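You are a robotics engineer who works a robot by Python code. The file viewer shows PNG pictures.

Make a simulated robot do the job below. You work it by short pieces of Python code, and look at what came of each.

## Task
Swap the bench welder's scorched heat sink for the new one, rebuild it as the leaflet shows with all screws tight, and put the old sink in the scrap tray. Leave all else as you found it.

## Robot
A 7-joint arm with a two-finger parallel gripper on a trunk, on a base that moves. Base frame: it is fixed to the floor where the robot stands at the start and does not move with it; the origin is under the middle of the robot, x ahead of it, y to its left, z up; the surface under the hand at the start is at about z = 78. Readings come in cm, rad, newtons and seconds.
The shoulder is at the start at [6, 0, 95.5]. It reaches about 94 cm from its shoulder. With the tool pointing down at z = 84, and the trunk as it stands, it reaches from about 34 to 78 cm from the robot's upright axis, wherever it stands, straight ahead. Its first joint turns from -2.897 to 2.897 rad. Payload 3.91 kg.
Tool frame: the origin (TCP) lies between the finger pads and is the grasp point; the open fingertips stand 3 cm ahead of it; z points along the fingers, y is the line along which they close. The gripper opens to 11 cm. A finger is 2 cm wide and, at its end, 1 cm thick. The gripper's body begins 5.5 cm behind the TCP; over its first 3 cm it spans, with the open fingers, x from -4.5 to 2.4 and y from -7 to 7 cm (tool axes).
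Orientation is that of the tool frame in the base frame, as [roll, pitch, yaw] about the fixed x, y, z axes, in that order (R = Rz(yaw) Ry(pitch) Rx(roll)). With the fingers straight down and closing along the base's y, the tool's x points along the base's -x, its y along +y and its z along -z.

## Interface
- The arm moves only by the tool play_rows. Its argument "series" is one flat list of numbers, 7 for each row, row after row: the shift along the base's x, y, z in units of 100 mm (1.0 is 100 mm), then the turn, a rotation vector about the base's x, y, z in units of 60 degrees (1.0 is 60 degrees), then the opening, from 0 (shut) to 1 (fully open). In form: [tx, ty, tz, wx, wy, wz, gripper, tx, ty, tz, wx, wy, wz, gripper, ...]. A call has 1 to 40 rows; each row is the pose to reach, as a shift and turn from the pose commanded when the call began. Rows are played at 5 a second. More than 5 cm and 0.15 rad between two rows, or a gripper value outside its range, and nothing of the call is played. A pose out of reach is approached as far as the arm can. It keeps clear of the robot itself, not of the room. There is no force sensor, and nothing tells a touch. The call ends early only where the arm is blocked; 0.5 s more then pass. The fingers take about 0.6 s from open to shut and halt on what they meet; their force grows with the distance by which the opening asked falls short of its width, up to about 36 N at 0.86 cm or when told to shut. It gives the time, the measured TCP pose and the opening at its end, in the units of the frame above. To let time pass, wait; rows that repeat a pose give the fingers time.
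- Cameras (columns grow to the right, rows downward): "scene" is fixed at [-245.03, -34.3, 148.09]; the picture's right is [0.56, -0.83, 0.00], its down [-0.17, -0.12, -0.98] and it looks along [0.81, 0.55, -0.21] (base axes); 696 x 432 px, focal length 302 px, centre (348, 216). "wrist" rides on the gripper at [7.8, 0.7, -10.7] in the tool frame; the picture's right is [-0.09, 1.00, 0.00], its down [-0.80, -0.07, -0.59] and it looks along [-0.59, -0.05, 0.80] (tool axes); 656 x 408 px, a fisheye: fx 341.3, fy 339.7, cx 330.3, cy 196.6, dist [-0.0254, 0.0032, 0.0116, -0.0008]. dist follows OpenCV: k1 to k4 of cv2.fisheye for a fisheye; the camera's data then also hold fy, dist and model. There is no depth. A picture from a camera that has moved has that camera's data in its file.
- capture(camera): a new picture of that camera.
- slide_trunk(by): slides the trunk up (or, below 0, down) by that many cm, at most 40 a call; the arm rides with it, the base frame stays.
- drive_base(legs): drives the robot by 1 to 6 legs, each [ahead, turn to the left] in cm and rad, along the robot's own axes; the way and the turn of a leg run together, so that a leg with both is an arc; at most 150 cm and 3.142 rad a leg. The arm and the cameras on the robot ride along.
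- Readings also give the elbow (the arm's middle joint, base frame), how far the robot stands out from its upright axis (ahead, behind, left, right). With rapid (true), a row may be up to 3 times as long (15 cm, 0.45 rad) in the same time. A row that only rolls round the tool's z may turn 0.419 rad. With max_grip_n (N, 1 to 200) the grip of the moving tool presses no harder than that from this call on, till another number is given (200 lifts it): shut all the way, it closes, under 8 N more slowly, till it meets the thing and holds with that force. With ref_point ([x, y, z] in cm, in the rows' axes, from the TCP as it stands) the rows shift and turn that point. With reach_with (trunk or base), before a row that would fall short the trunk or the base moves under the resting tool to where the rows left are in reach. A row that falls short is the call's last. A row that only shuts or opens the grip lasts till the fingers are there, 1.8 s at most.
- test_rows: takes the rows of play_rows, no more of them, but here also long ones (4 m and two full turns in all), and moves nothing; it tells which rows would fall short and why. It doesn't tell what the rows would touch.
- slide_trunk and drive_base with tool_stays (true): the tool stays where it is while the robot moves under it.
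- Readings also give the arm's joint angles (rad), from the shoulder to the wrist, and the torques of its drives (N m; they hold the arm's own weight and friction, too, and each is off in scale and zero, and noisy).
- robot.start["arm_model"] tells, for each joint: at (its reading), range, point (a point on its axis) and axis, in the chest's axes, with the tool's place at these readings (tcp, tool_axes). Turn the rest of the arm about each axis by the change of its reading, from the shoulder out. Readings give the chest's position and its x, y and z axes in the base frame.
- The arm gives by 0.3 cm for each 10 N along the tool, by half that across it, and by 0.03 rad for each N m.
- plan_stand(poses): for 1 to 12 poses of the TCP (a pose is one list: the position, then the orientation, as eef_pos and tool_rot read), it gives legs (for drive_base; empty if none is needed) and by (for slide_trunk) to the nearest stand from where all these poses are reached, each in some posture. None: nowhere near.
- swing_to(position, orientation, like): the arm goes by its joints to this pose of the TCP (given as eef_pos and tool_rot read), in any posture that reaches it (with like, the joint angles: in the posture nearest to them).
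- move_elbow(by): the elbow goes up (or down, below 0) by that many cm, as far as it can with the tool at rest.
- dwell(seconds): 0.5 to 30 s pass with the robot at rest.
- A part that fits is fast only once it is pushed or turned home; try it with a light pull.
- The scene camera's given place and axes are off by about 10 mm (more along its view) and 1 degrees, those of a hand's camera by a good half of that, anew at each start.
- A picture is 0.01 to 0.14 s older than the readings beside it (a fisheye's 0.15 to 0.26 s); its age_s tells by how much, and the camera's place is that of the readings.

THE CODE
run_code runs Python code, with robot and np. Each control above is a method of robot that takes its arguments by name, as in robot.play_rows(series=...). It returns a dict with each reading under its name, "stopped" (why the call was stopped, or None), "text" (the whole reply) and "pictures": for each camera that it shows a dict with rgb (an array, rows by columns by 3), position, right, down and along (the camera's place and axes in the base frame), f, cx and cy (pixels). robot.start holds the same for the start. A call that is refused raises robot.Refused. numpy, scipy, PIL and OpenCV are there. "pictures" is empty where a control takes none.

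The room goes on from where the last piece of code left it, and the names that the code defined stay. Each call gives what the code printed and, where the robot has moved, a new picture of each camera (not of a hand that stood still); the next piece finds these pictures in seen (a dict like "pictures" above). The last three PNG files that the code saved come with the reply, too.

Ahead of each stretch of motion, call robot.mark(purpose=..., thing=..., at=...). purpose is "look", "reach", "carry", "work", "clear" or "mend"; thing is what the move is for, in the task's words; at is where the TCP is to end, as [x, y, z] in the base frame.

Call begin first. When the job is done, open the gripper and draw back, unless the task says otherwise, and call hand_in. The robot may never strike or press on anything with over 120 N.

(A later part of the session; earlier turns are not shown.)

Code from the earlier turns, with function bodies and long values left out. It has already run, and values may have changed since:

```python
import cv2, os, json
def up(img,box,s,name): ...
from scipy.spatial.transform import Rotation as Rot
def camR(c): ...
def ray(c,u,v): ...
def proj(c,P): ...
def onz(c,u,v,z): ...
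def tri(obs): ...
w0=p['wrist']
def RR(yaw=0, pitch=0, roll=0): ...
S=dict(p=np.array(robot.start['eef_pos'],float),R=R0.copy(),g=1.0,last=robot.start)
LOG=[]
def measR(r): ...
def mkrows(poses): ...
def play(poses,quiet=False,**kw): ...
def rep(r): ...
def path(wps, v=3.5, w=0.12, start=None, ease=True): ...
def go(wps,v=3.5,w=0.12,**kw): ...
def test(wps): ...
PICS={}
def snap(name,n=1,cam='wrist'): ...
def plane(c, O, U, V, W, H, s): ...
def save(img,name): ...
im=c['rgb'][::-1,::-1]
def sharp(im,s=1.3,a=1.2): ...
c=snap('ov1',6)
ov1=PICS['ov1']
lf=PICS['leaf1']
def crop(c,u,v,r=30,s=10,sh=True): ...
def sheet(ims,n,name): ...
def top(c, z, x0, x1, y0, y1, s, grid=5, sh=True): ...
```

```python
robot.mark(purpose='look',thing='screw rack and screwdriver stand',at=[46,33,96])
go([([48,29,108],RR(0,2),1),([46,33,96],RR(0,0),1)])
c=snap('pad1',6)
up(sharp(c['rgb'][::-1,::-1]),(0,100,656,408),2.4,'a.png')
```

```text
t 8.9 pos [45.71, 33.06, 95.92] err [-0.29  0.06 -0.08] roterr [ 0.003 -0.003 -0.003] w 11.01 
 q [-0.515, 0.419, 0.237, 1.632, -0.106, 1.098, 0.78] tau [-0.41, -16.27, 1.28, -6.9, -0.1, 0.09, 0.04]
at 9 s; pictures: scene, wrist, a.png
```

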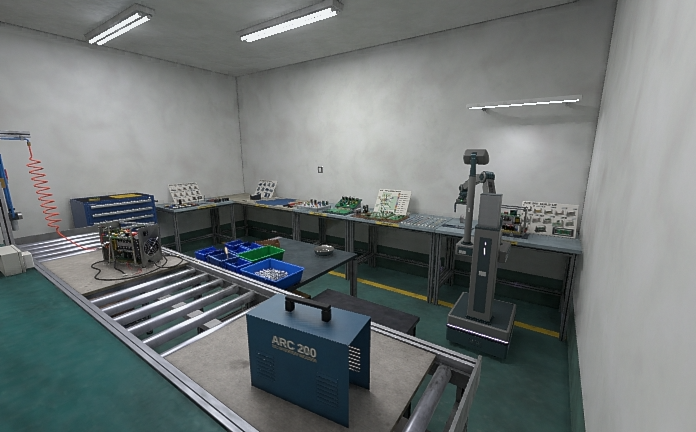

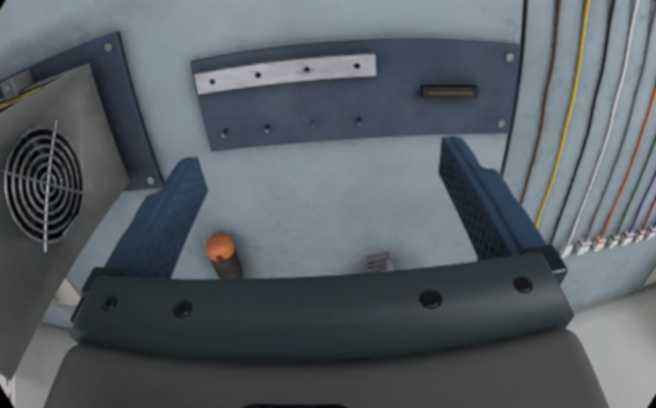

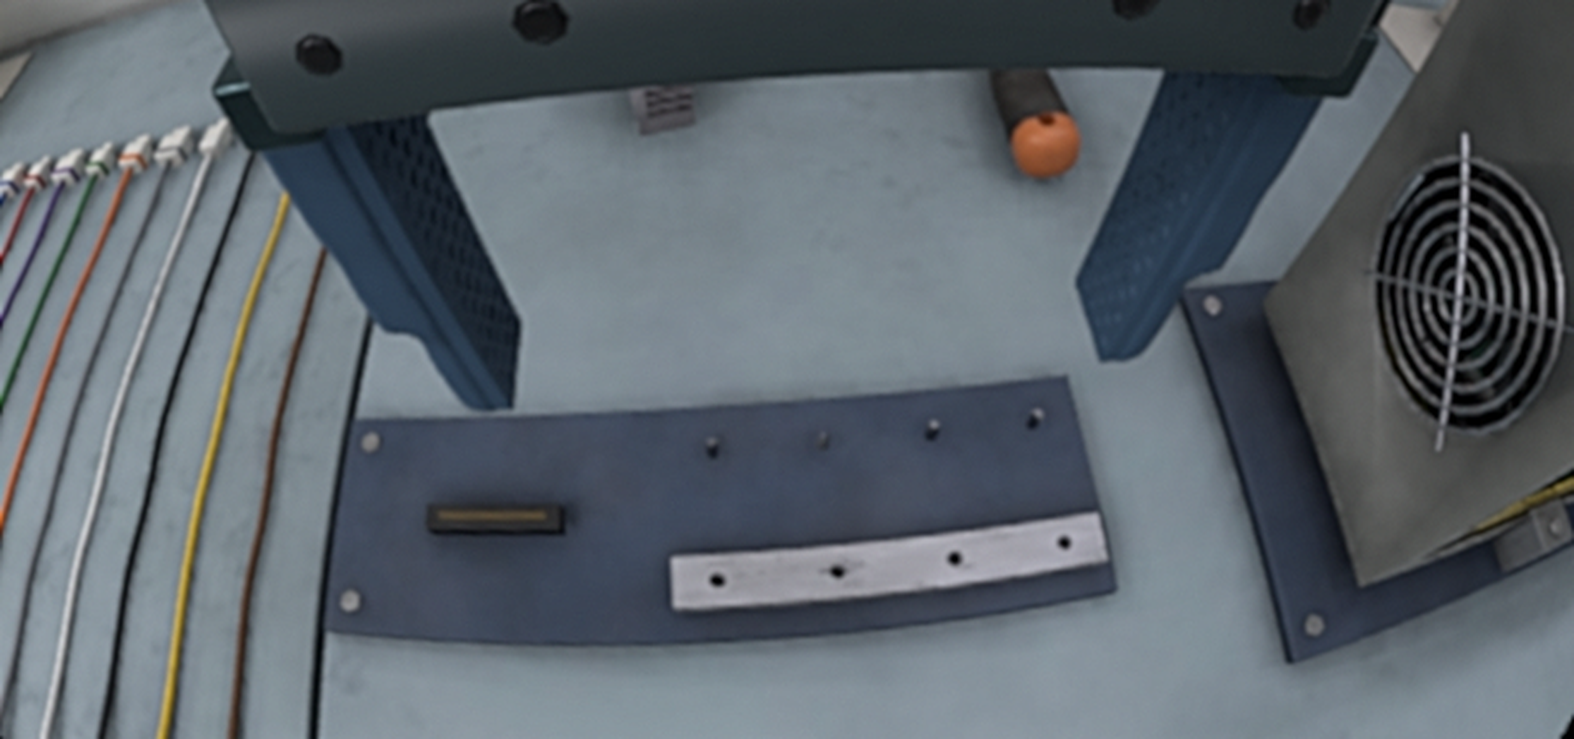

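```python
c=PICS['pad1']
def intool(c):
    d=dict(c); R=c['R']
    d['position']=R.T@(c['position']-c['tcp'])
    for k in('right','down','along'): d[k]=R.T@c[k]
    return d
w0['tcp']=np.array(robot.start['eef_pos']);w0['R']=measR(robot.start)
for k in PICS:
    t=intool(PICS[k]);print(k,t['position'],t['right'],t['down'],t['along'])
t=intool(c); t['rgb']=np.clip(sharp(c['rgb']).astype(float)*1.6,0,255).astype(np.uint8)
ims=[]
for y in(5.5,-5.5):
    o=plane(t,[-3,y,-6],[1,0,0],[0,0,1],6,11,70).copy()
    for x in(-1,0,1): cv2.line(o,(int((x+3)*70),0),(int((x+3)*70),770),(255,255,0),1)
    for z in(-3,0,3): cv2.line(o,(0,int((z+6)*70)),(420,int((z+6)*70)),(255,255,0),1)
    ims.append(o)
sheet(ims,2,'a.png')
print(tri([(ov1,341.5,92),(c,220,247)]))
sheet([top(ov1,79.6,60,86,14,24,36,1),top(c,79.6,60,86,14,24,36,1)],2,'b.png')
save(top(c,78.5,38,58,8,52,32,2),'c.png')
```

```text
leaf1 [  7.898   0.588 -10.676] [-0.089  0.996  0.003] [-0.801 -0.07  -0.594] [-0.591 -0.055  0.804]
ov1 [  7.817   0.555 -10.756] [-0.087  0.996  0.   ] [-0.8   -0.07  -0.596] [-0.594 -0.052  0.803]
w0 [  7.85    0.672 -10.69 ] [-0.088  0.996  0.002] [-0.801 -0.069 -0.595] [-0.593 -0.054  0.804]
pad1 [  7.78    0.527 -10.462] [-0.087  0.996 -0.001] [-0.802 -0.07  -0.594] [-0.592 -0.051  0.805]
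(array([63.752, 18.776, 79.799]), [array([-0.9, -0.8]), array([1.2, 1. ])])
at 9 s; pictures: a.png, b.png, c.png
```

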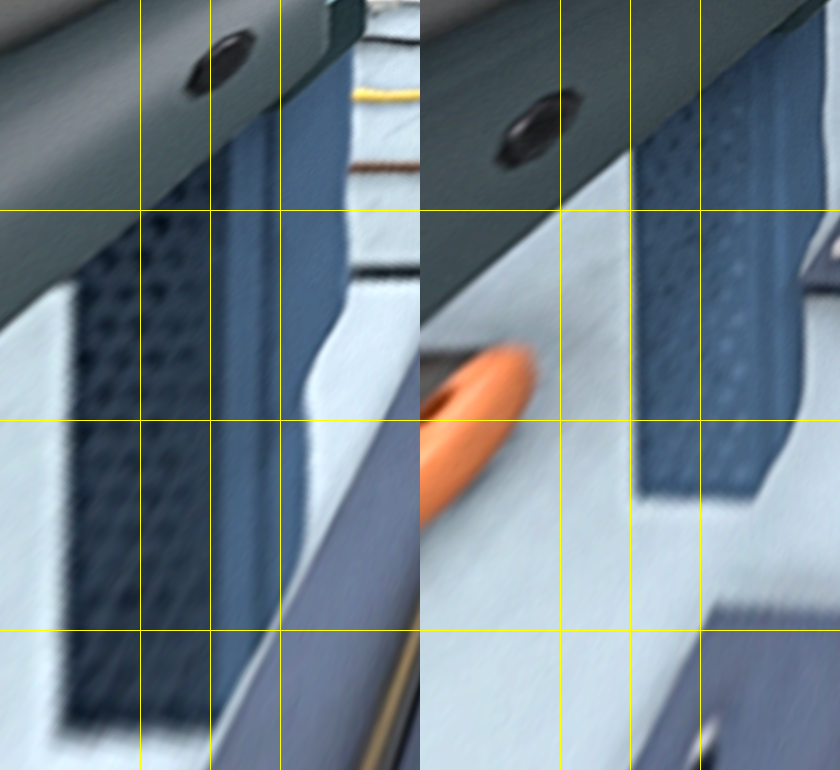

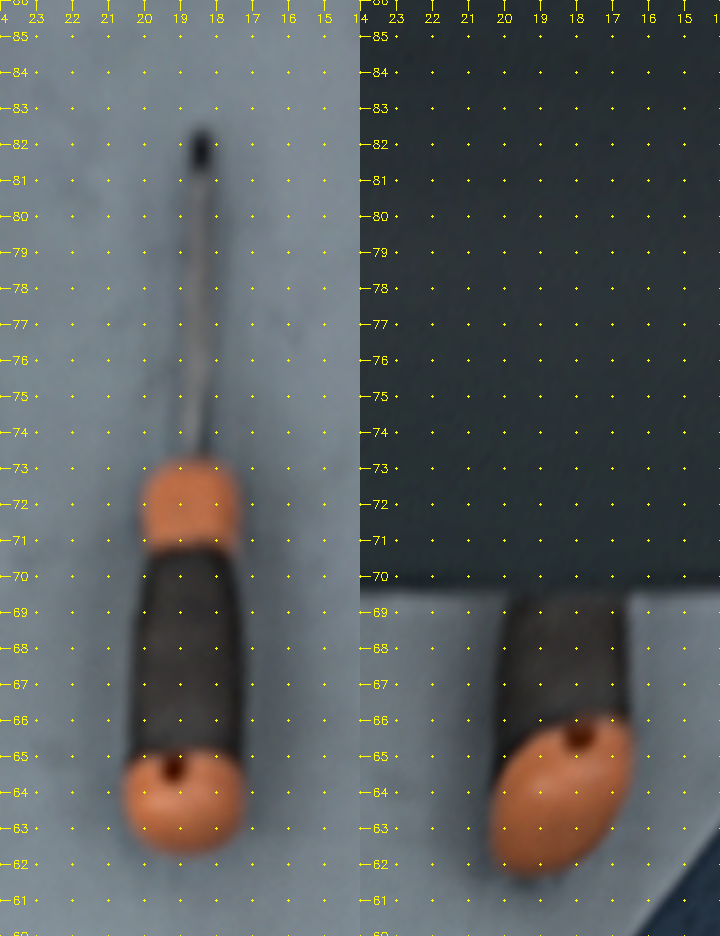

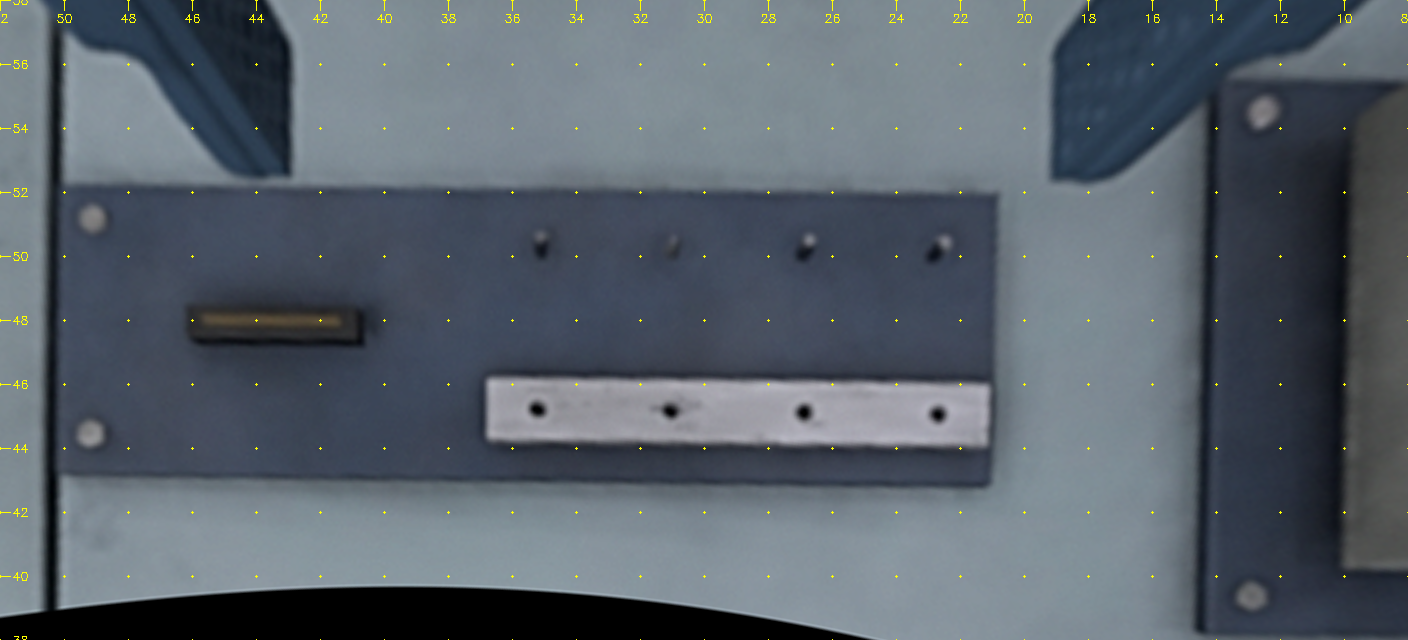

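```python
r=robot.capture(camera='wrist');print(r['text'],r['taken']);print({a:b for a,b in r['pictures']['wrist'].items() if a!='rgb'})
print(repr(r['pictures']['wrist']['position'].tolist()),r['pictures']['wrist']['right'].tolist())
print(S['last']['text'])
print({a:b for a,b in seen['wrist'].items() if a!='rgb'})
c=PICS['pad1'];cc=dict(c);cc['rgb']=np.clip(c['rgb']*1.5,0,255).astype(np.uint8)
sheet([crop(cc,195,178,30),crop(cc,448,158,30),crop(cc,180,255,30),crop(cc,470,240,30)],2,'a.png')
```

```text
taken 
{'position': array([ 37.9 ,  33.58, 106.36]), 'right': array([0.089, 0.996, 0.004]), 'down': array([ 0.8  , -0.074,  0.596]), 'along': array([ 0.594, -0.05 , -0.803]), 'f': 341.3, 'cx': 330.3, 'cy': 196.6, 'fy': 339.7, 'dist': array([-0.025,  0.003,  0.012, -0.001]), 'model': 'fisheye', 'age_s': 0.218}
[37.9, 33.58, 106.36] [0.0893, 0.996, 0.0036]
clock: 8.9
eef_pos: [45.71, 33.06, 95.92]
tool_rot: [3.139, 0.003, 3.139]
gripper_width: 11.01
joint angles: [-0.515, 0.419, 0.237, 1.632, -0.106, 1.098, 0.78]
joint torques: [-0.41, -16.27, 1.28, -6.9, -0.1, 0.09, 0.04]
elbow: [21.97, 9.93, 128.7]
joints allow a turn about the tool's z of: [2.443, -4.538]
trunk travel left (down, up): [-40.0, 21.0]
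robot x, y, heading: [-0.14, 0.06, 0.002]
stands out: [51.3, 25.0, 40.0, 25.8]
chest position: [0.02, 0.06, 95.48]
chest axes: [[1.0, 0.0, 0.0003], [0.0, 1.0, 0.0], [-0.0003, 0.0, 1.0]]
{'position': array([ 37.9 ,  33.58, 106.36]), 'right': array([0.089, 0.996, 0.004]), 'down': array([ 0.8  , -0.074,  0.596]), 'along': array([ 0.594, -0.05 , -0.803]), 'f': 341.3, 'cx': 330.3, 'cy': 196.6, 'fy': 339.7, 'dist': array([-0.025,  0.003,  0.012, -0.001]), 'model': 'fisheye', 'age_s': 0.218}
at 9 s; pictures: a.png
```

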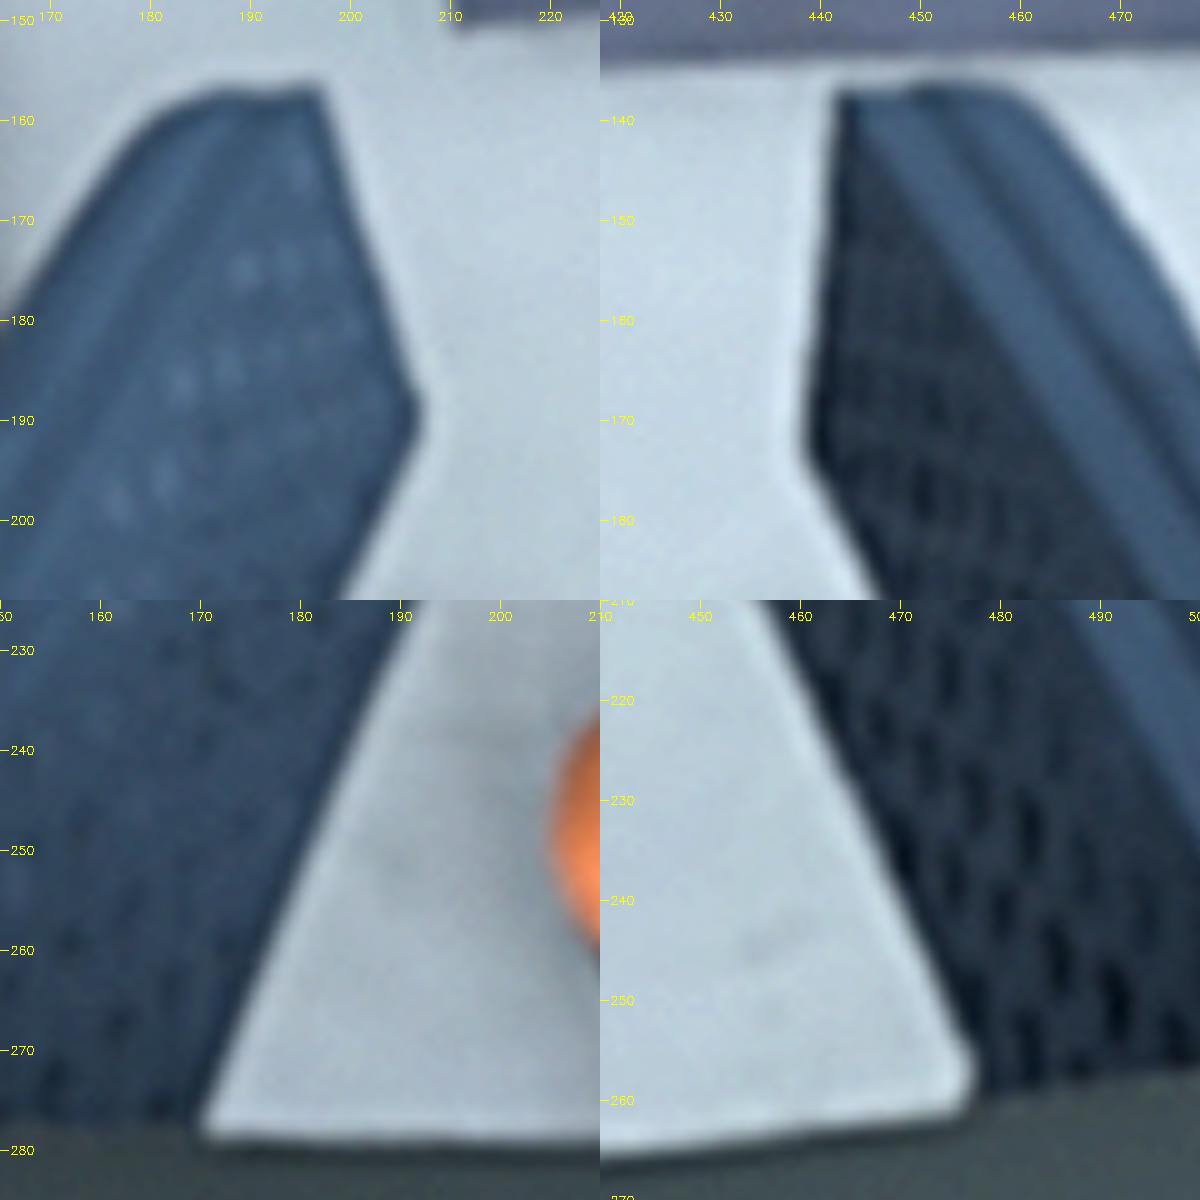

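```python
r=robot.dwell(seconds=0.5);S['last']=r;print(r['text'])
c2=snap('pad1b',4);print(c2['position'],c2['right'],c2['down']);t=intool(c2);print(t['position'],t['right'],t['down'])
g=lambda c:cv2.cvtColor(c['rgb'],cv2.COLOR_RGB2GRAY).astype(np.float32)
print(cv2.phaseCorrelate(g(c)[20:130,150:520],g(c2)[20:130,150:520]))
```

```text
clock: 9.4
eef_pos: [45.76, 32.97, 95.73]
tool_rot: [3.14, -0.001, 3.141]
gripper_width: 11.01
joint angles: [-0.515, 0.422, 0.237, 1.63, -0.108, 1.1, 0.78]
joint torques: [0.26, -17.98, 1.04, -6.86, 0.03, 0.08, -0.04]
elbow: [21.92, 10.38, 128.7]
trunk travel left (down, up): [-40.0, 21.0]
robot x, y, heading: [-0.14, 0.06, 0.002]
stands out: [51.4, 25.0, 40.0, 25.8]
chest position: [0.05, 0.08, 95.47]
chest axes: [[1.0, 0.0, -0.0001], [0.0, 1.0, -0.0002], [0.0001, 0.0002, 1.0]]
[ 37.85  33.58 106.34] [0.09  0.996 0.001] [ 0.8   -0.073  0.595]
[  7.921   0.622 -10.601] [-0.089  0.996  0.   ] [-0.8   -0.071 -0.596]
((-0.46895324689725726, 0.12117273104150428), 0.628825036960178)
at 9 s; pictures: scene, wrist
```

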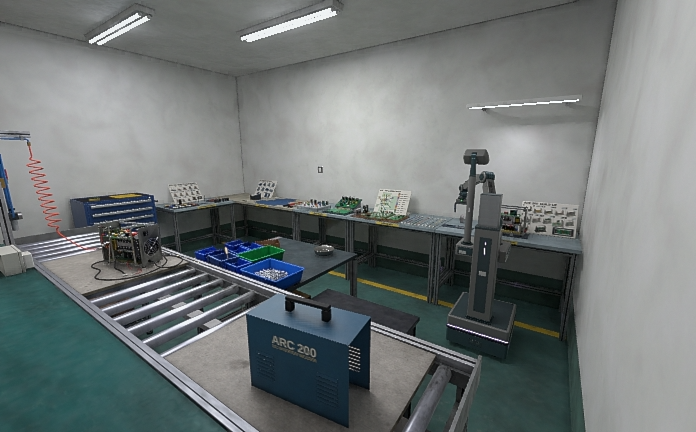

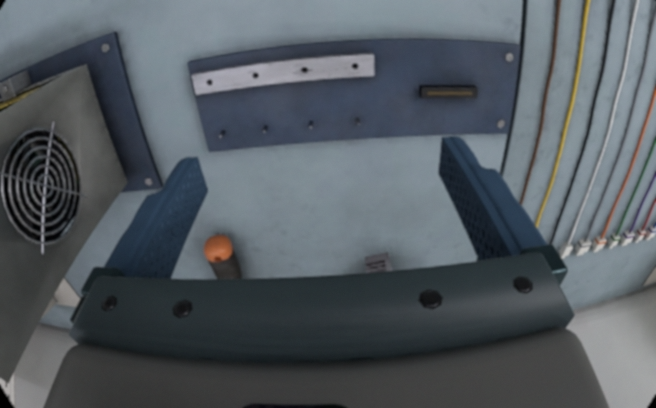

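```python
from scipy.optimize import least_squares
AM=robot.start['arm_model']
def FK(q,chest=np.array([0.04,0.06,95.47])):
    R=np.eye(3);t=np.zeros(3)
    for i in range(7):
        a=np.array(AM['axis'][i]);a=a/np.linalg.norm(a);p_=np.array(AM['point'][i])
        Ri=Rot.from_rotvec(a*(q[i]-AM['at'][i])).as_matrix()
        t=t+R@(p_-Ri@p_);R=R@Ri
    return R@np.array(AM['tcp'])+t+chest,R@np.array(AM['tool_axes']).T
for l in LOG+[r]:
    P,R=FK(l['joint angles']);print(P-l['eef_pos'],Rot.from_matrix(R@measR(l).T).as_rotvec())
def ortho(M):
    u,s,vt=np.linalg.svd(M);return u@vt
ts=[intool(PICS[k]) for k in('w0','pad1b','ov1','leaf1')]
Rn=ortho(np.mean([camR(t) for t in ts],0)); tn=np.array([7.83,0.66,-10.68])
print(Rn.T)
def blob(c,u,v,r=5,dark=True,ch=None):
    im=c['rgb'].astype(float); G=im.mean(2) if ch is None else im@np.array(ch)
    for it in range(4):
        x0,y0=int(round(u))-r,int(round(v))-r
        W=G[y0:y0+2*r+1,x0:x0+2*r+1]; yy,xx=np.mgrid[y0:y0+2*r+1,x0:x0+2*r+1]
        d=np.hypot(xx-u,yy-v); ring=(d>r-1.2)&(d<=r+.3)
        bg=np.median(W[ring]); D=(bg-W) if dark else (W-bg); D=D*(d<=r); w=np.clip(D-0.3*D.max(),0,None); w=np.minimum(w,0.4*D.max())
        u,v=(w*xx).sum()/w.sum(),(w*yy).sum()/w.sum()
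    return (round(u,2),round(v,2))
pb=PICS['pad1b']
OBS={}
def ob(name,pic,u,v,r=None,dark=True):
    if r: u,v=blob(PICS[pic],u,v,r,dark)
    OBS.setdefault(name,{})[pic]=(u,v); return u,v
for n,a,b in[('h2',(566,79.5),(255,75)),('h3',(583.6,81.6),(304,69.5)),('h4',(600,83.6),(355,66))]:
    print(ob(n,'w0',*a,4),ob(n,'pad1b',*b,5))
print(ob('h1','pad1b',209,82,5))
print(ob('boltD','w0',495,38,5,False),ob('boltD','pad1b',105,48,6,False))
print(ob('boltA','w0',638,118,3,False),ob('boltA','pad1b',500,124,6,False))
print(ob('boltB','w0',646,86,3,False),ob('boltB','pad1b',509,57,6,False))
FING=[((1,-5.5,3),(197.3,156.3)),((-1,-5.5,3),(207.6,189.7)),((1,5.5,3),(441.3,136.3)),((-1,5.5,3),(438.2,173.7))]
FLINE=[(-5.5,(199.3,208)),(-5.5,(192.8,225)),(-5.5,(170.3,278)),(5.5,(446,188)),(5.5,(456,210)),(5.5,(477.5,256))]
def mkcam(c,pos,R):
    d=dict(c);d['position']=pos;d['right'],d['down'],d['along']=R.T;return d
def toolpose(c):
    # tool pose: mean of the camera's given place and the reading
    R1=ortho(camR(c))@Rn.T; p1=c['position']-R1@tn
    R=ortho(R1+c['R']); return (p1+c['tcp'])/2,R
def fres(x):
    tc=mkcam(pb,tn+x[:3],Rot.from_rotvec(x[3:6]).as_matrix()@Rn); hw,tz,dy=1+x[6],3+x[7],x[8]
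    res=[]
    for P,uv in FING: res+=list((proj(tc,[P[0]*hw,P[1]+np.sign(P[1])*dy,tz])-uv)/0.7)
    for y,uv in FLINE:
        L=proj(tc,np.array([[-hw,y+np.sign(y)*dy,z] for z in np.linspace(-6,3,60)]))
        res.append((np.interp(uv[1],L[::-1,1],L[::-1,0])-uv[0])/0.5)
    return res+list(x[:3]/0.5)+list(x[3:6]/0.01)+[x[6]/0.05,x[7]/0.08,x[8]/0.03]
s=least_squares(fres,np.zeros(9));print(s.x,s.fun);print(np.sqrt(np.diag(np.linalg.inv(s.jac.T@s.jac))))
```

```text
[-0.05  -0.091 -0.104] [ 0.    -0.    -0.003]
[-0.022 -0.051  0.158] [-0.001 -0.002  0.002]
[ 0.022  0.015 -0.132] [ 0.002 -0.     0.003]
[ 0.022  0.09  -0.029] [ 0.    -0.003  0.001]
[[-0.088  0.996  0.001]
 [-0.8   -0.07  -0.595]
 [-0.593 -0.053  0.804]]
(np.float64(566.2), np.float64(79.66)) (np.float64(255.11), np.float64(75.01))
(np.float64(583.9), np.float64(81.9)) (np.float64(304.15), np.float64(69.54))
(np.float64(599.89), np.float64(84.96)) (np.float64(354.59), np.float64(65.67))
(np.float64(209.15), np.float64(81.87))
(np.float64(494.85), np.float64(37.51)) (np.float64(104.93), np.float64(47.35))
(np.float64(643.57), np.float64(118.68)) (np.float64(500.63), np.float64(123.69))
(np.float64(651.11), np.float64(86.39)) (np.float64(509.05), np.float64(56.72))
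[-0.258  0.295  0.645 -0.015  0.008 -0.008 -0.04  -0.017  0.009] [-0.229 -0.283  0.581  0.694  0.74   0.13   0.079 -1.049  1.001 -1.12   0.09  -0.504  0.691 -0.77  -0.515  0.59   1.29  -1.493  0.773 -0.801 -0.807 -0.209
  0.305]
[0.071 0.075 0.12  0.004 0.005 0.004 0.015 0.079 0.029]
at 9 s; pictures: none, as the robot has not moved
```

```python
def show(pic,pts,r=14,s=10,n=5,name='a.png'):
    ims=[]
    for it in pts:
        pc,u,v=(pic,)+tuple(it) if len(it)==2 else it
        o=crop(PICS[pc],u,v,r,s);cv2.drawMarker(o,(int(r*s),int(r*s)),(0,255,0),cv2.MARKER_CROSS,10,1);ims.append(o)
    sheet(ims,n,name)
show('w0',[(601,84),(638,118),(646,86),(495,38),(227,48),(329,123),(480,117),(339,249),(458,240),(309,40),(410,37),(425,180),(341,185),(590,232),(582,248)])
```

```text
at 9 s; pictures: a.png
```

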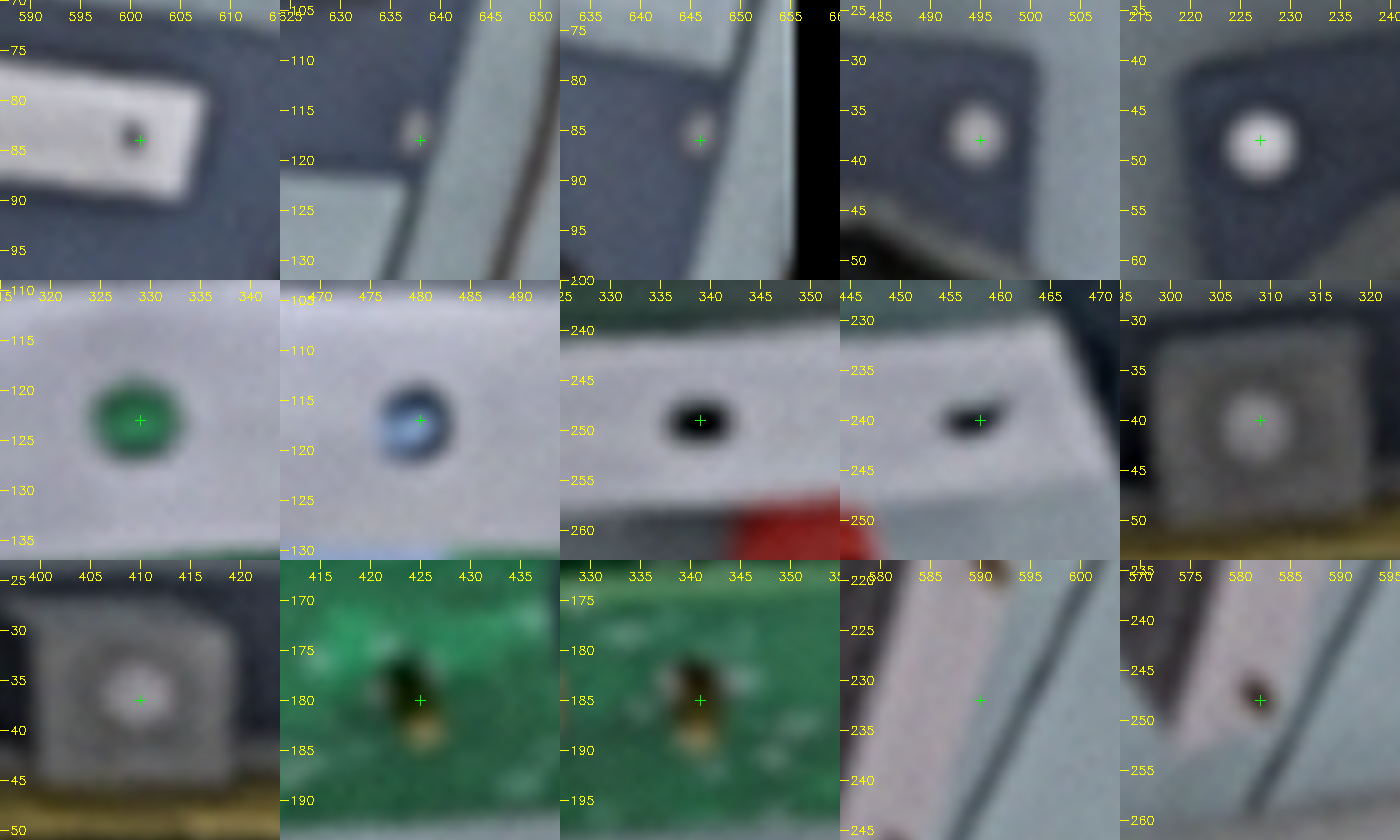

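```python
ob('h4','w0',600.2,83.6);ob('boltA','w0',637.4,117.4);ob('boltB','w0',645.9,85.5)
ob('boltA','ov1',533,16,4,False);ob('boltC','ov1',295.5,34,5,False);ob('boltC','pad1b',149,182,6,False)
ob('sFL','w0',550.3,229.2);ob('sFL','ov1',226.4,91.9);ob('sFR','w0',224.2,255.4);ob('sFR','leaf1',592.2,96.9)
ob('sNR','w0',184.6,138.9);ob('sNL','w0',586.1,120.6)
SIG={'leaf1':(0.2,0.006),'ov1':(0.2,0.006),'pad1':(0.2,0.006)}
CAL=dict(x=s.x.copy()); POSE={}; PTS={}
from scipy.sparse import lil_matrix
def camof(c,x=None,dp=np.zeros(6)):
    x=CAL['x'] if x is None else x
    P,R=c['pose'] if 'pose' in c else toolpose(c)
    R=Rot.from_rotvec(dp[3:]).as_matrix()@R;P=P+dp[:3]
    return mkcam(c,P+R@(tn+x[:3]),R@Rot.from_rotvec(x[3:6]).as_matrix()@Rn)
def C(n): return camof(PICS[n],dp=POSE.get(n,np.zeros(6)))
def TP(n):
    c=PICS[n];P,R=c['pose'] if 'pose' in c else toolpose(c);dp=POSE.get(n,np.zeros(6));return P+dp[:3],Rot.from_rotvec(dp[3:]).as_matrix()@R
def TC(n):
    x=CAL['x'];return mkcam(PICS[n],tn+x[:3],Rot.from_rotvec(x[3:6]).as_matrix()@Rn)
def BA(verbose=True,fixcal=False):
    names=[n for n in OBS if len(OBS[n])>=2]; pics=sorted({p_ for n in names for p_ in OBS[n]})
    for p_ in pics:
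        if 'pose' not in PICS[p_]: PICS[p_]['pose']=toolpose(PICS[p_])
    x0=np.concatenate([CAL['x']]+[POSE.get(p_,np.zeros(6)) for p_ in pics]+[tri([(C(p_),*uv) for p_,uv in OBS[n].items()])[0] for n in names])
    byp={p_:([i for i,n in enumerate(names) if p_ in OBS[n]],np.array([OBS[n][p_] for n in names if p_ in OBS[n]])) for p_ in pics}
    def f(x):
        res=[np.array(fres(x[:9]))]; X=x[9+6*len(pics):].reshape(-1,3)
        if fixcal: res.append((x[:9]-CAL['x'])*1e4)
        for j,p_ in enumerate(pics):
            dp=x[9+6*j:15+6*j];sg=SIG.get(p_,(0.04,0.0013));res.append(np.r_[dp[:3]/sg[0],dp[3:]/sg[1]])
            ii,uv=byp[p_];res.append(((proj(camof(PICS[p_],x[:9],dp),X[ii])-uv)/0.35).ravel())
        return np.concatenate(res)
    s=least_squares(f,x0,loss='soft_l1',f_scale=2,x_scale='jac',max_nfev=40);x=s.x
    sd=np.sqrt(np.diag(np.linalg.inv(s.jac.T@s.jac)))
    CAL['x']=x[:9]
    for j,p_ in enumerate(pics): POSE[p_]=x[9+6*j:15+6*j]
    X=x[9+6*len(pics):].reshape(-1,3);SD=sd[9+6*len(pics):].reshape(-1,3)
    print('cal',x[:9],'sd',sd[:6],'cost',s.cost,len(s.fun)-len(x))
    for n,P,d in zip(names,X,SD):
        PTS[n]=P
        e={p_:np.round(proj(C(p_),P)-uv,1).tolist() for p_,uv in OBS[n].items()}
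        if verbose is True or (verbose and n in verbose): print(n,P,d,{k:v for k,v in e.items() if np.hypot(*v)>0.7})
BA();print(POSE)
save(top(C('ov1'),79.6,60,86,14,24,36,1),'a.png')
print(tri([(C('ov1'),341.5,92),(C('pad1b'),218.5,247.5)]))
```

```text
cal [-0.256  0.26   0.605 -0.016  0.009 -0.011 -0.039 -0.028  0.015] sd [0.067 0.051 0.122 0.003 0.005 0.002] cost 8.112832172981953 25
h2 [44.778 27.718 79.242] [0.113 0.09  0.201] {}
h3 [44.805 31.691 79.26 ] [0.113 0.076 0.228] {}
h4 [44.801 35.668 79.265] [0.115 0.067 0.26 ] {}
boltD [39.442 14.129 78.885] [0.126 0.117 0.149] {}
boltA [50.658 49.399 78.761] [0.187 0.193 0.396] {}
boltB [44.078 49.449 78.701] [0.135 0.21  0.413] {}
boltC [53.989 14.05  78.857] [0.146 0.132 0.214] {}
sFL [ 52.31   11.02  102.714] [0.11  0.104 0.169] {}
sFR [ 52.256 -18.542 102.627] [0.201 0.114 0.217] {}
{'leaf1': array([-0.135,  0.014, -0.143, -0.002,  0.001,  0.002]), 'ov1': array([-0.054, -0.158,  0.028, -0.004,  0.004, -0.   ]), 'pad1b': array([ 0.006,  0.004,  0.002,  0.   , -0.   ,  0.   ]), 'w0': array([ 0.002,  0.001,  0.003, -0.   , -0.   ,  0.   ])}
(array([63.349, 19.711, 79.313]), [array([-0.4, -0.4]), array([0.5, 0.5])])
at 9 s; pictures: a.png
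```

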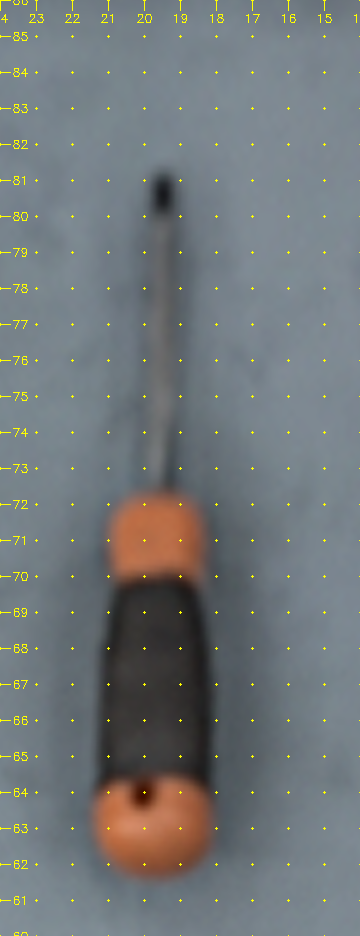

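```python
def resync(r):
    S['last']=r;S['p']=np.array(r['eef_pos'],float);S['R']=measR(r)
def FKr(r):
    P,R=FK(r['joint angles'],np.zeros(3));A=ortho(np.array(r['chest axes']).T)
    return A@P+np.array(r['chest position']),A@R
def toolpose(c):
    R1=ortho(camR(c))@Rn.T; p1=c['position']-R1@tn
    if 'fk' in c: return (p1+c['tcp']+c['fk'][0])/3,ortho(R1+c['R']+c['fk'][1])
    return (p1+c['tcp'])/2,ortho(R1+c['R'])
def still(name,n=6,wait=True):
    if wait: S['last']=robot.dwell(seconds=0.5)
    c=snap(name,n);c['fk']=FKr(S['last']);c['w']=S['last']['gripper_width'];c['q']=S['last']['joint angles'];c['pose']=toolpose(c);c['cmd']=(S['p'].copy(),S['R'].copy())
    P,R=c['pose'];print(name,'pose',P,'err',P-S['p'],'roterr',Rot.from_matrix(R@S['R'].T).as_rotvec(),'w',c['w'],'tau',S['last']['joint torques'])
    return c
def view(name,fn='a.png',s=2.4,y0=0,y1=300):
    up(sharp(PICS[name]['rgb'][y0:y1][::-1,::-1]),(0,0,656,y1-y0),s,fn)
def joints_pts(r):
    q=r['joint angles'];R=np.eye(3);t=np.zeros(3);out=[]
    for i in range(7):
        a=np.array(AM['axis'][i]);a=a/np.linalg.norm(a);p_=np.array(AM['point'][i])
        out.append(R@p_+t+np.array(r['chest position']))
        Ri=Rot.from_rotvec(a*(q[i]-AM['at'][i])).as_matrix();t=t+R@(p_-Ri@p_);R=R@Ri
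    return np.array(out)
robot.mark(purpose='reach',thing='screwdriver',at=[63,19.7,87])
r=robot.slide_trunk(by=10,tool_stays=True);print(r['text']);resync(r)
Rg=RR(0,36)
go([([57,26,94],RR(0,20),0.75),([63,19.9,87],Rg,0.5)])
still('sd1');view('sd1');print(joints_pts(S['last']))
```

```text
clock: 11.4
eef_pos: [45.8, 32.93, 95.7]
tool_rot: [3.14, -0.001, 3.141]
gripper_width: 11.01
joint angles: [-0.531, 0.546, 0.215, 1.747, -0.145, 0.864, 0.81]
joint torques: [0.15, -19.68, 1.59, -6.22, 0.09, 0.16, 0.0]
elbow: [25.17, 12.71, 135.97]
trunk travel left (down, up): [-50.0, 11.0]
robot x, y, heading: [-0.14, 0.06, 0.002]
stands out: [51.7, 25.0, 40.0, 25.8]
chest position: [0.06, 0.02, 105.57]
chest axes: [[1.0, 0.0, -0.0001], [0.0, 1.0, -0.0002], [0.0001, 0.0002, 1.0]]
t 13.4 pos [63.15, 19.97, 86.86] err [ 0.15  0.07 -0.14] roterr [0.001 0.004 0.002] w 5.52 
 q [-0.756, 0.773, -0.443, 1.876, -0.545, -0.024, 1.063] tau [-0.36, -20.04, -3.31, -5.04, 0.08, -0.37, 0.04]
sd1 pose [63.188 20.025 86.932] err [ 0.188  0.125 -0.068] roterr [0.001 0.001 0.   ] w 5.52 tau [-0.26, -20.25, -3.14, -4.99, 0.03, -0.23, -0.02]
[[  6.06    0.02   89.57 ]
 [  6.067   0.014 105.57 ]
 [ 11.852   5.506 113.716]
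 [ 28.236  18.803 130.334]
 [ 37.416  20.464 123.068]
 [ 51.185  19.991 103.663]
 [ 55.301  19.999  98.001]]
at 14 s; pictures: scene, wrist, a.png
```

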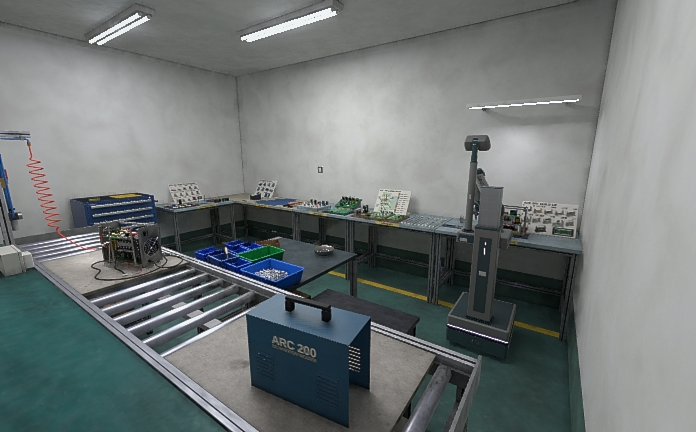

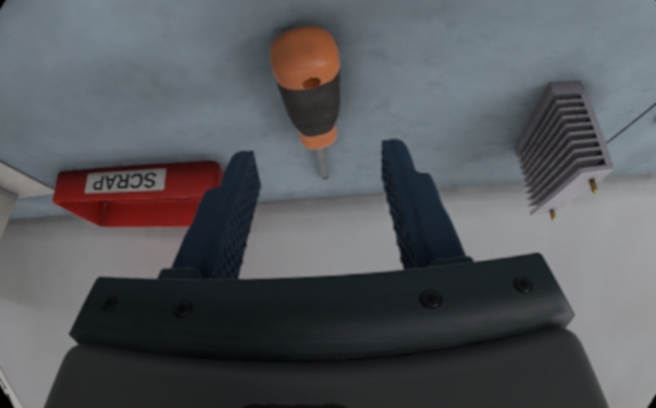

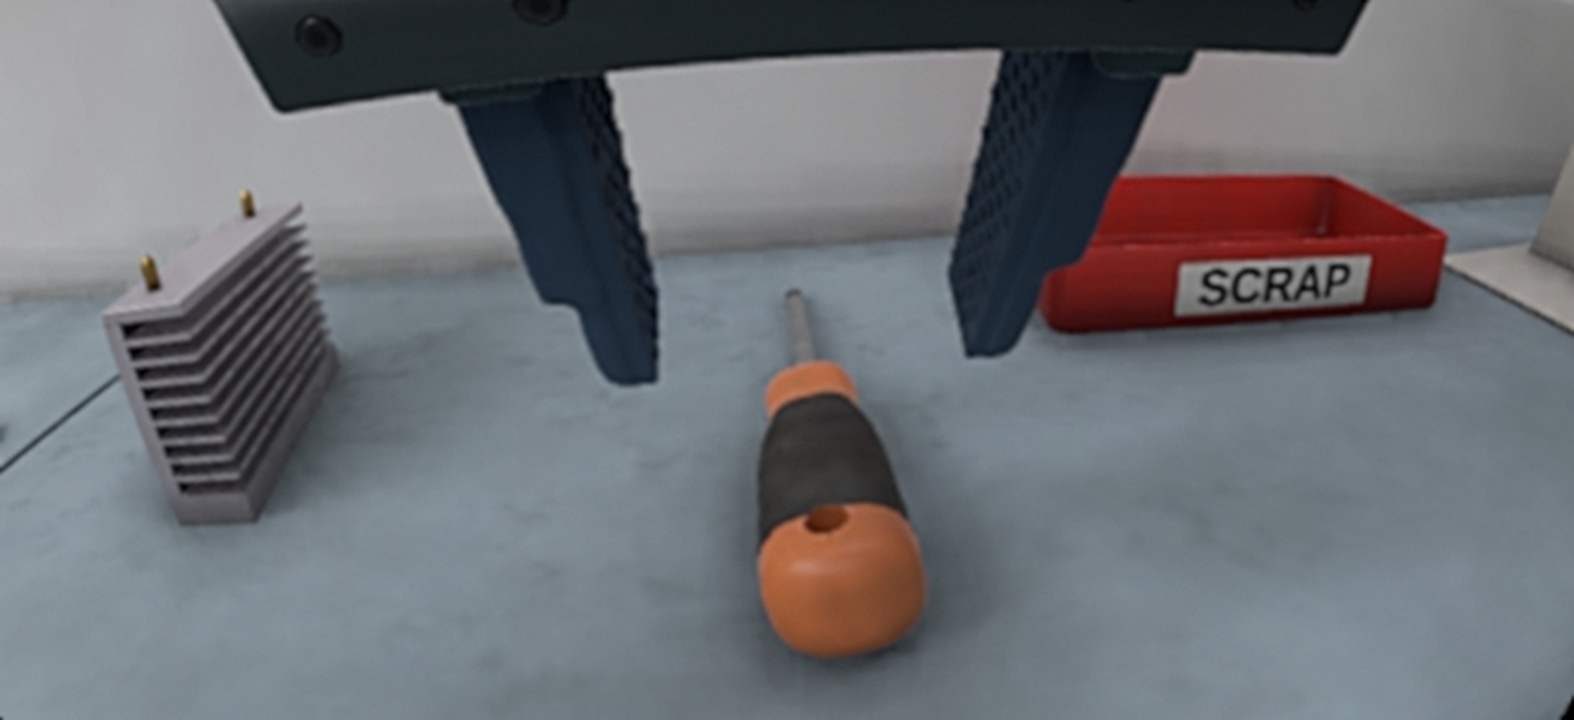

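```python
show(None,[('sd1',312,83),('ov1',344,87),('pad1b',218,258),('sd1',324,177),('ov1',346,184),('sd1',594,186),('sd1',553,214),('w0',591,220),('w0',582,248),('ov1',469,137),
('sd1',550,83),('sd1',581,82),('ov1',445,108),('ov1',460,106),('pad1b',376,256),('sd1',612,168),('sd1',580,172),('ov1',475,126),('ov1',458,128),('w0',597,208)])
```

```text
at 14 s; pictures: a.png
```

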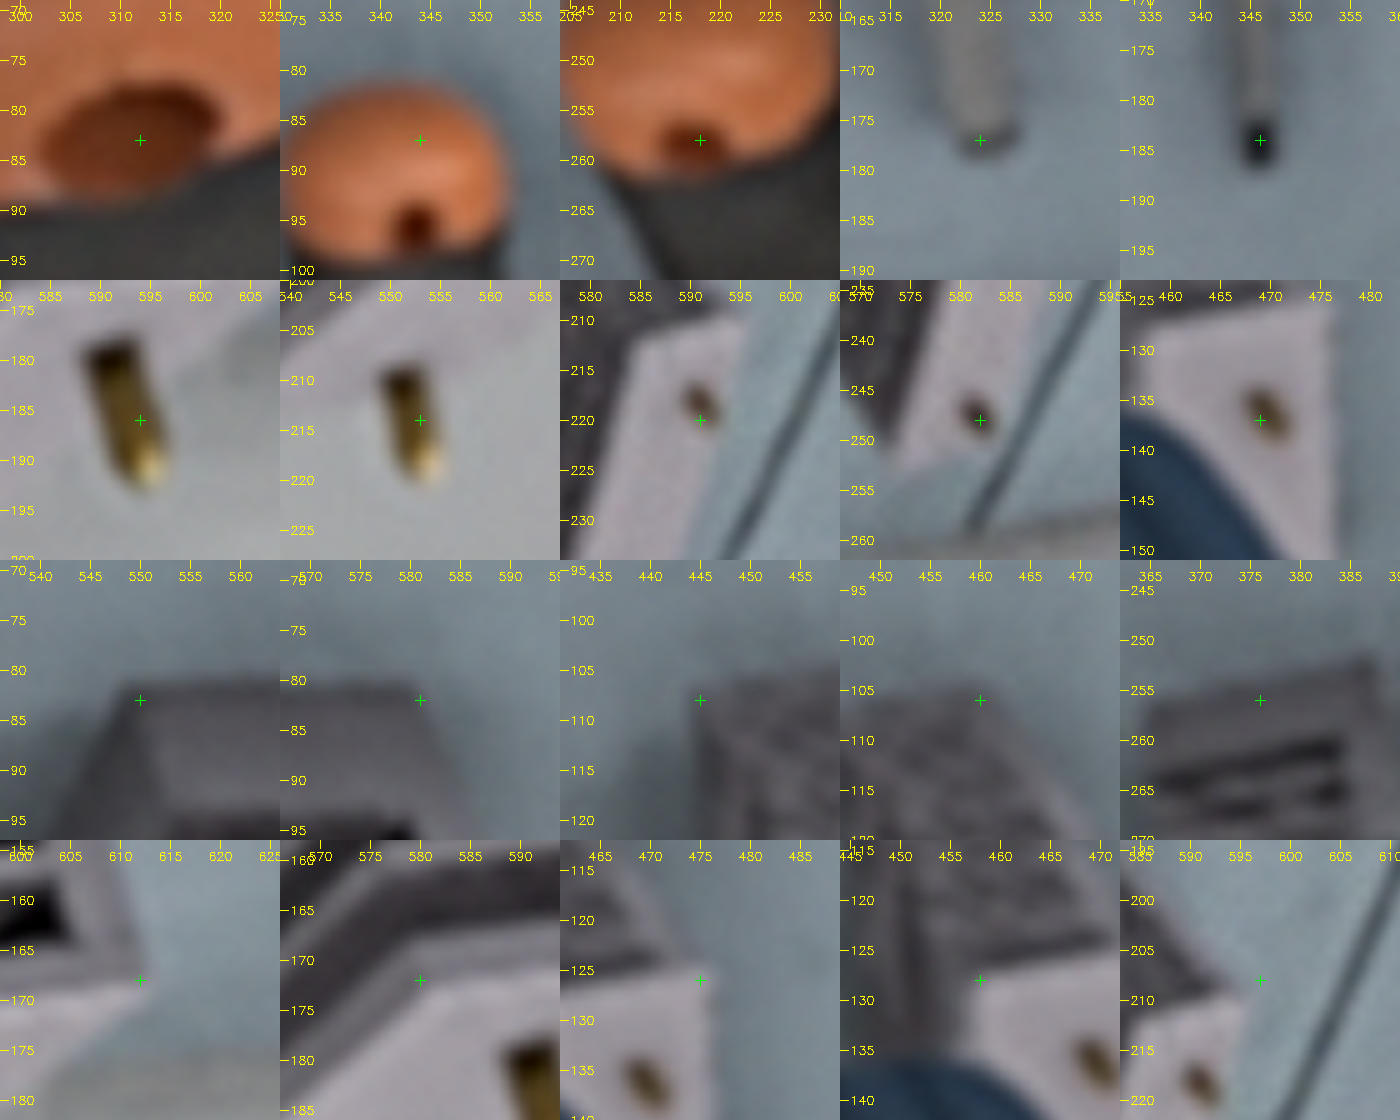

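```python
ob('hole','sd1',311.2,83.2);ob('hole','ov1',343.5,95.6);ob('hole','pad1b',217.3,258.3)
ob('np1','sd1',592.8,185);ob('np1','w0',591,218.5);ob('np1','ov1',468.6,136.4)
ob('np2','sd1',552.3,214.3);ob('np2','w0',581.6,247.7)
ob('nb1','sd1',548,81.3);ob('nb1','ov1',444,106.7);ob('nb1','pad1b',365,256.3)
ob('nb2','sd1',579.8,80.5);ob('nb2','ov1',460.8,104.5);ob('nb2','pad1b',387.5,251.3)
ob('nt1','sd1',612.7,168);ob('nt1','ov1',476.3,124.7);ob('nt1','w0',595.5,209.5)
ob('nt2','sd1',579.5,172.3);ob('nt2','ov1',457,127.6);ob('nt2','w0',584,212)
BA()
c=C('sd1')
print('tip',tri([(c,324.5,178),(C('ov1'),345.8,186.5)]))
# silhouettes of the handle: left and right edges
im=c['rgb'].astype(float)
for v in(45,55,65,75,85,95,105,115,125,135,142):
    row=im[v,255:360];m=(row[:,2]-row[:,0])<8
    idx=np.where(m)[0]+255
    a,b=onz(c,idx.min()-.5,v,79.55),onz(c,idx.max()+.5,v,79.55)
    print(v,a,b,(a+b)/2,b[1]-a[1])
```

```text
cal [-0.175  0.266  0.52  -0.015  0.004 -0.011 -0.039 -0.097  0.036] sd [0.046 0.029 0.128 0.002 0.003 0.002] cost 20.161857045898785 44
h2 [44.875 27.7   79.294] [0.109 0.06  0.16 ] {}
h3 [44.902 31.683 79.3  ] [0.108 0.057 0.172] {}
h4 [44.899 35.674 79.289] [0.109 0.059 0.187] {}
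boltD [39.536 14.09  78.949] [0.113 0.075 0.149] {}
boltA [50.832 49.533 78.678] [0.135 0.137 0.244] {}
boltB [44.181 49.541 78.649] [0.117 0.154 0.273] {}
boltC [54.121 14.006 78.973] [0.137 0.085 0.172] {}
sFL [ 52.292  10.995 102.866] [0.096 0.071 0.131] {}
sFR [ 52.27  -18.557 102.793] [0.196 0.101 0.203] {}
hole [63.373 19.944 81.238] [0.148 0.044 0.117] {}
np1 [68.63  37.841 85.473] [0.131 0.108 0.104] {'ov1': [0.9, -0.3]}
np2 [76.527 39.369 85.507] [0.194 0.154 0.107] {}
nb1 [67.726 36.098 77.875] [0.145 0.076 0.121] {}
nb2 [67.159 38.843 77.967] [0.14  0.082 0.123] {}
nt1 [67.156 38.905 84.85 ] [0.124 0.103 0.106] {}
nt2 [67.461 35.856 84.909] [0.124 0.088 0.102] {}
tip (array([82.29 , 19.363, 78.592]), [array([0.1, 0. ]), array([-0., -0.])])
45 [62.262 18.144 79.55 ] [62.743 21.317 79.55 ] [62.502 19.73  79.55 ] 3.1729721146580943
55 [62.949 17.957 79.55 ] [63.476 21.387 79.55 ] [63.213 19.672 79.55 ] 3.430024552187149
65 [63.702 17.852 79.55 ] [64.253 21.413 79.55 ] [63.978 19.632 79.55 ] 3.5614313014059675
75 [64.527 17.838 79.55 ] [65.069 21.287 79.55 ] [64.798 19.563 79.55 ] 3.449166908626342
85 [65.435 17.928 79.55 ] [65.96  21.259 79.55 ] [65.697 19.593 79.55 ] 3.331399093477625
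95 [66.404 17.97  79.55 ] [66.922 21.229 79.55 ] [66.663 19.599 79.55 ] 3.2591478388212423
105 [67.446 17.958 79.55 ] [67.969 21.196 79.55 ] [67.707 19.577 79.55 ] 3.2386263058520974
115 [68.595 18.004 79.55 ] [69.095 21.038 79.55 ] [68.845 19.521 79.55 ] 3.0340227754777302
125 [69.881 18.181 79.55 ] [70.342 20.928 79.55 ] [70.111 19.555 79.55 ] 2.747632429238813
135 [71.266 18.176 79.55 ] [71.754 21.012 79.55 ] [71.51  19.594 79.55 ] 2.83612922475713
142 [72.327 18.165 79.55 ] [72.787 20.764 79.55 ] [72.557 19.465 79.55 ] 2.59853149443909
at 14 s; pictures: none, as the robot has not moved
```

```python
robot.mark(purpose='reach',thing='screwdriver',at=[63.1,19.6,81.2])
go([([62.98,19.53,83],Rg,0.42,2.2),([62.97,19.52,81.3],Rg,0.42,1.0)])
play([(S['p'],S['R'],0.0)],max_grip_n=8)
still('sd2');view('sd2')
```

```text
t 15.2 pos [62.9, 19.43, 81.16] err [-0.07 -0.09 -0.14] roterr [-0.     0.    -0.001] w 4.62 
 q [-0.801, 0.92, -0.51, 1.868, -0.473, -0.147, 1.075] tau [0.78, -20.64, -3.76, -3.89, 0.03, -0.38, -0.06]
t 16.3 pos [62.88, 19.4, 81.17] err [-0.09 -0.12 -0.13] roterr [-0.     0.    -0.001] w 3.31 
 q [-0.803, 0.92, -0.511, 1.869, -0.471, -0.147, 1.073] tau [-0.5, -20.44, -3.68, -3.52, 0.16, -0.31, 0.01]
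sd2 pose [62.911 19.415 81.26 ] err [-0.059 -0.105 -0.04 ] roterr [-0. -0. -0.] w 3.3 tau [-0.17, -20.21, -3.31, -3.29, 0.08, -0.2, -0.03]
at 17 s; pictures: scene, wrist, a.png
```

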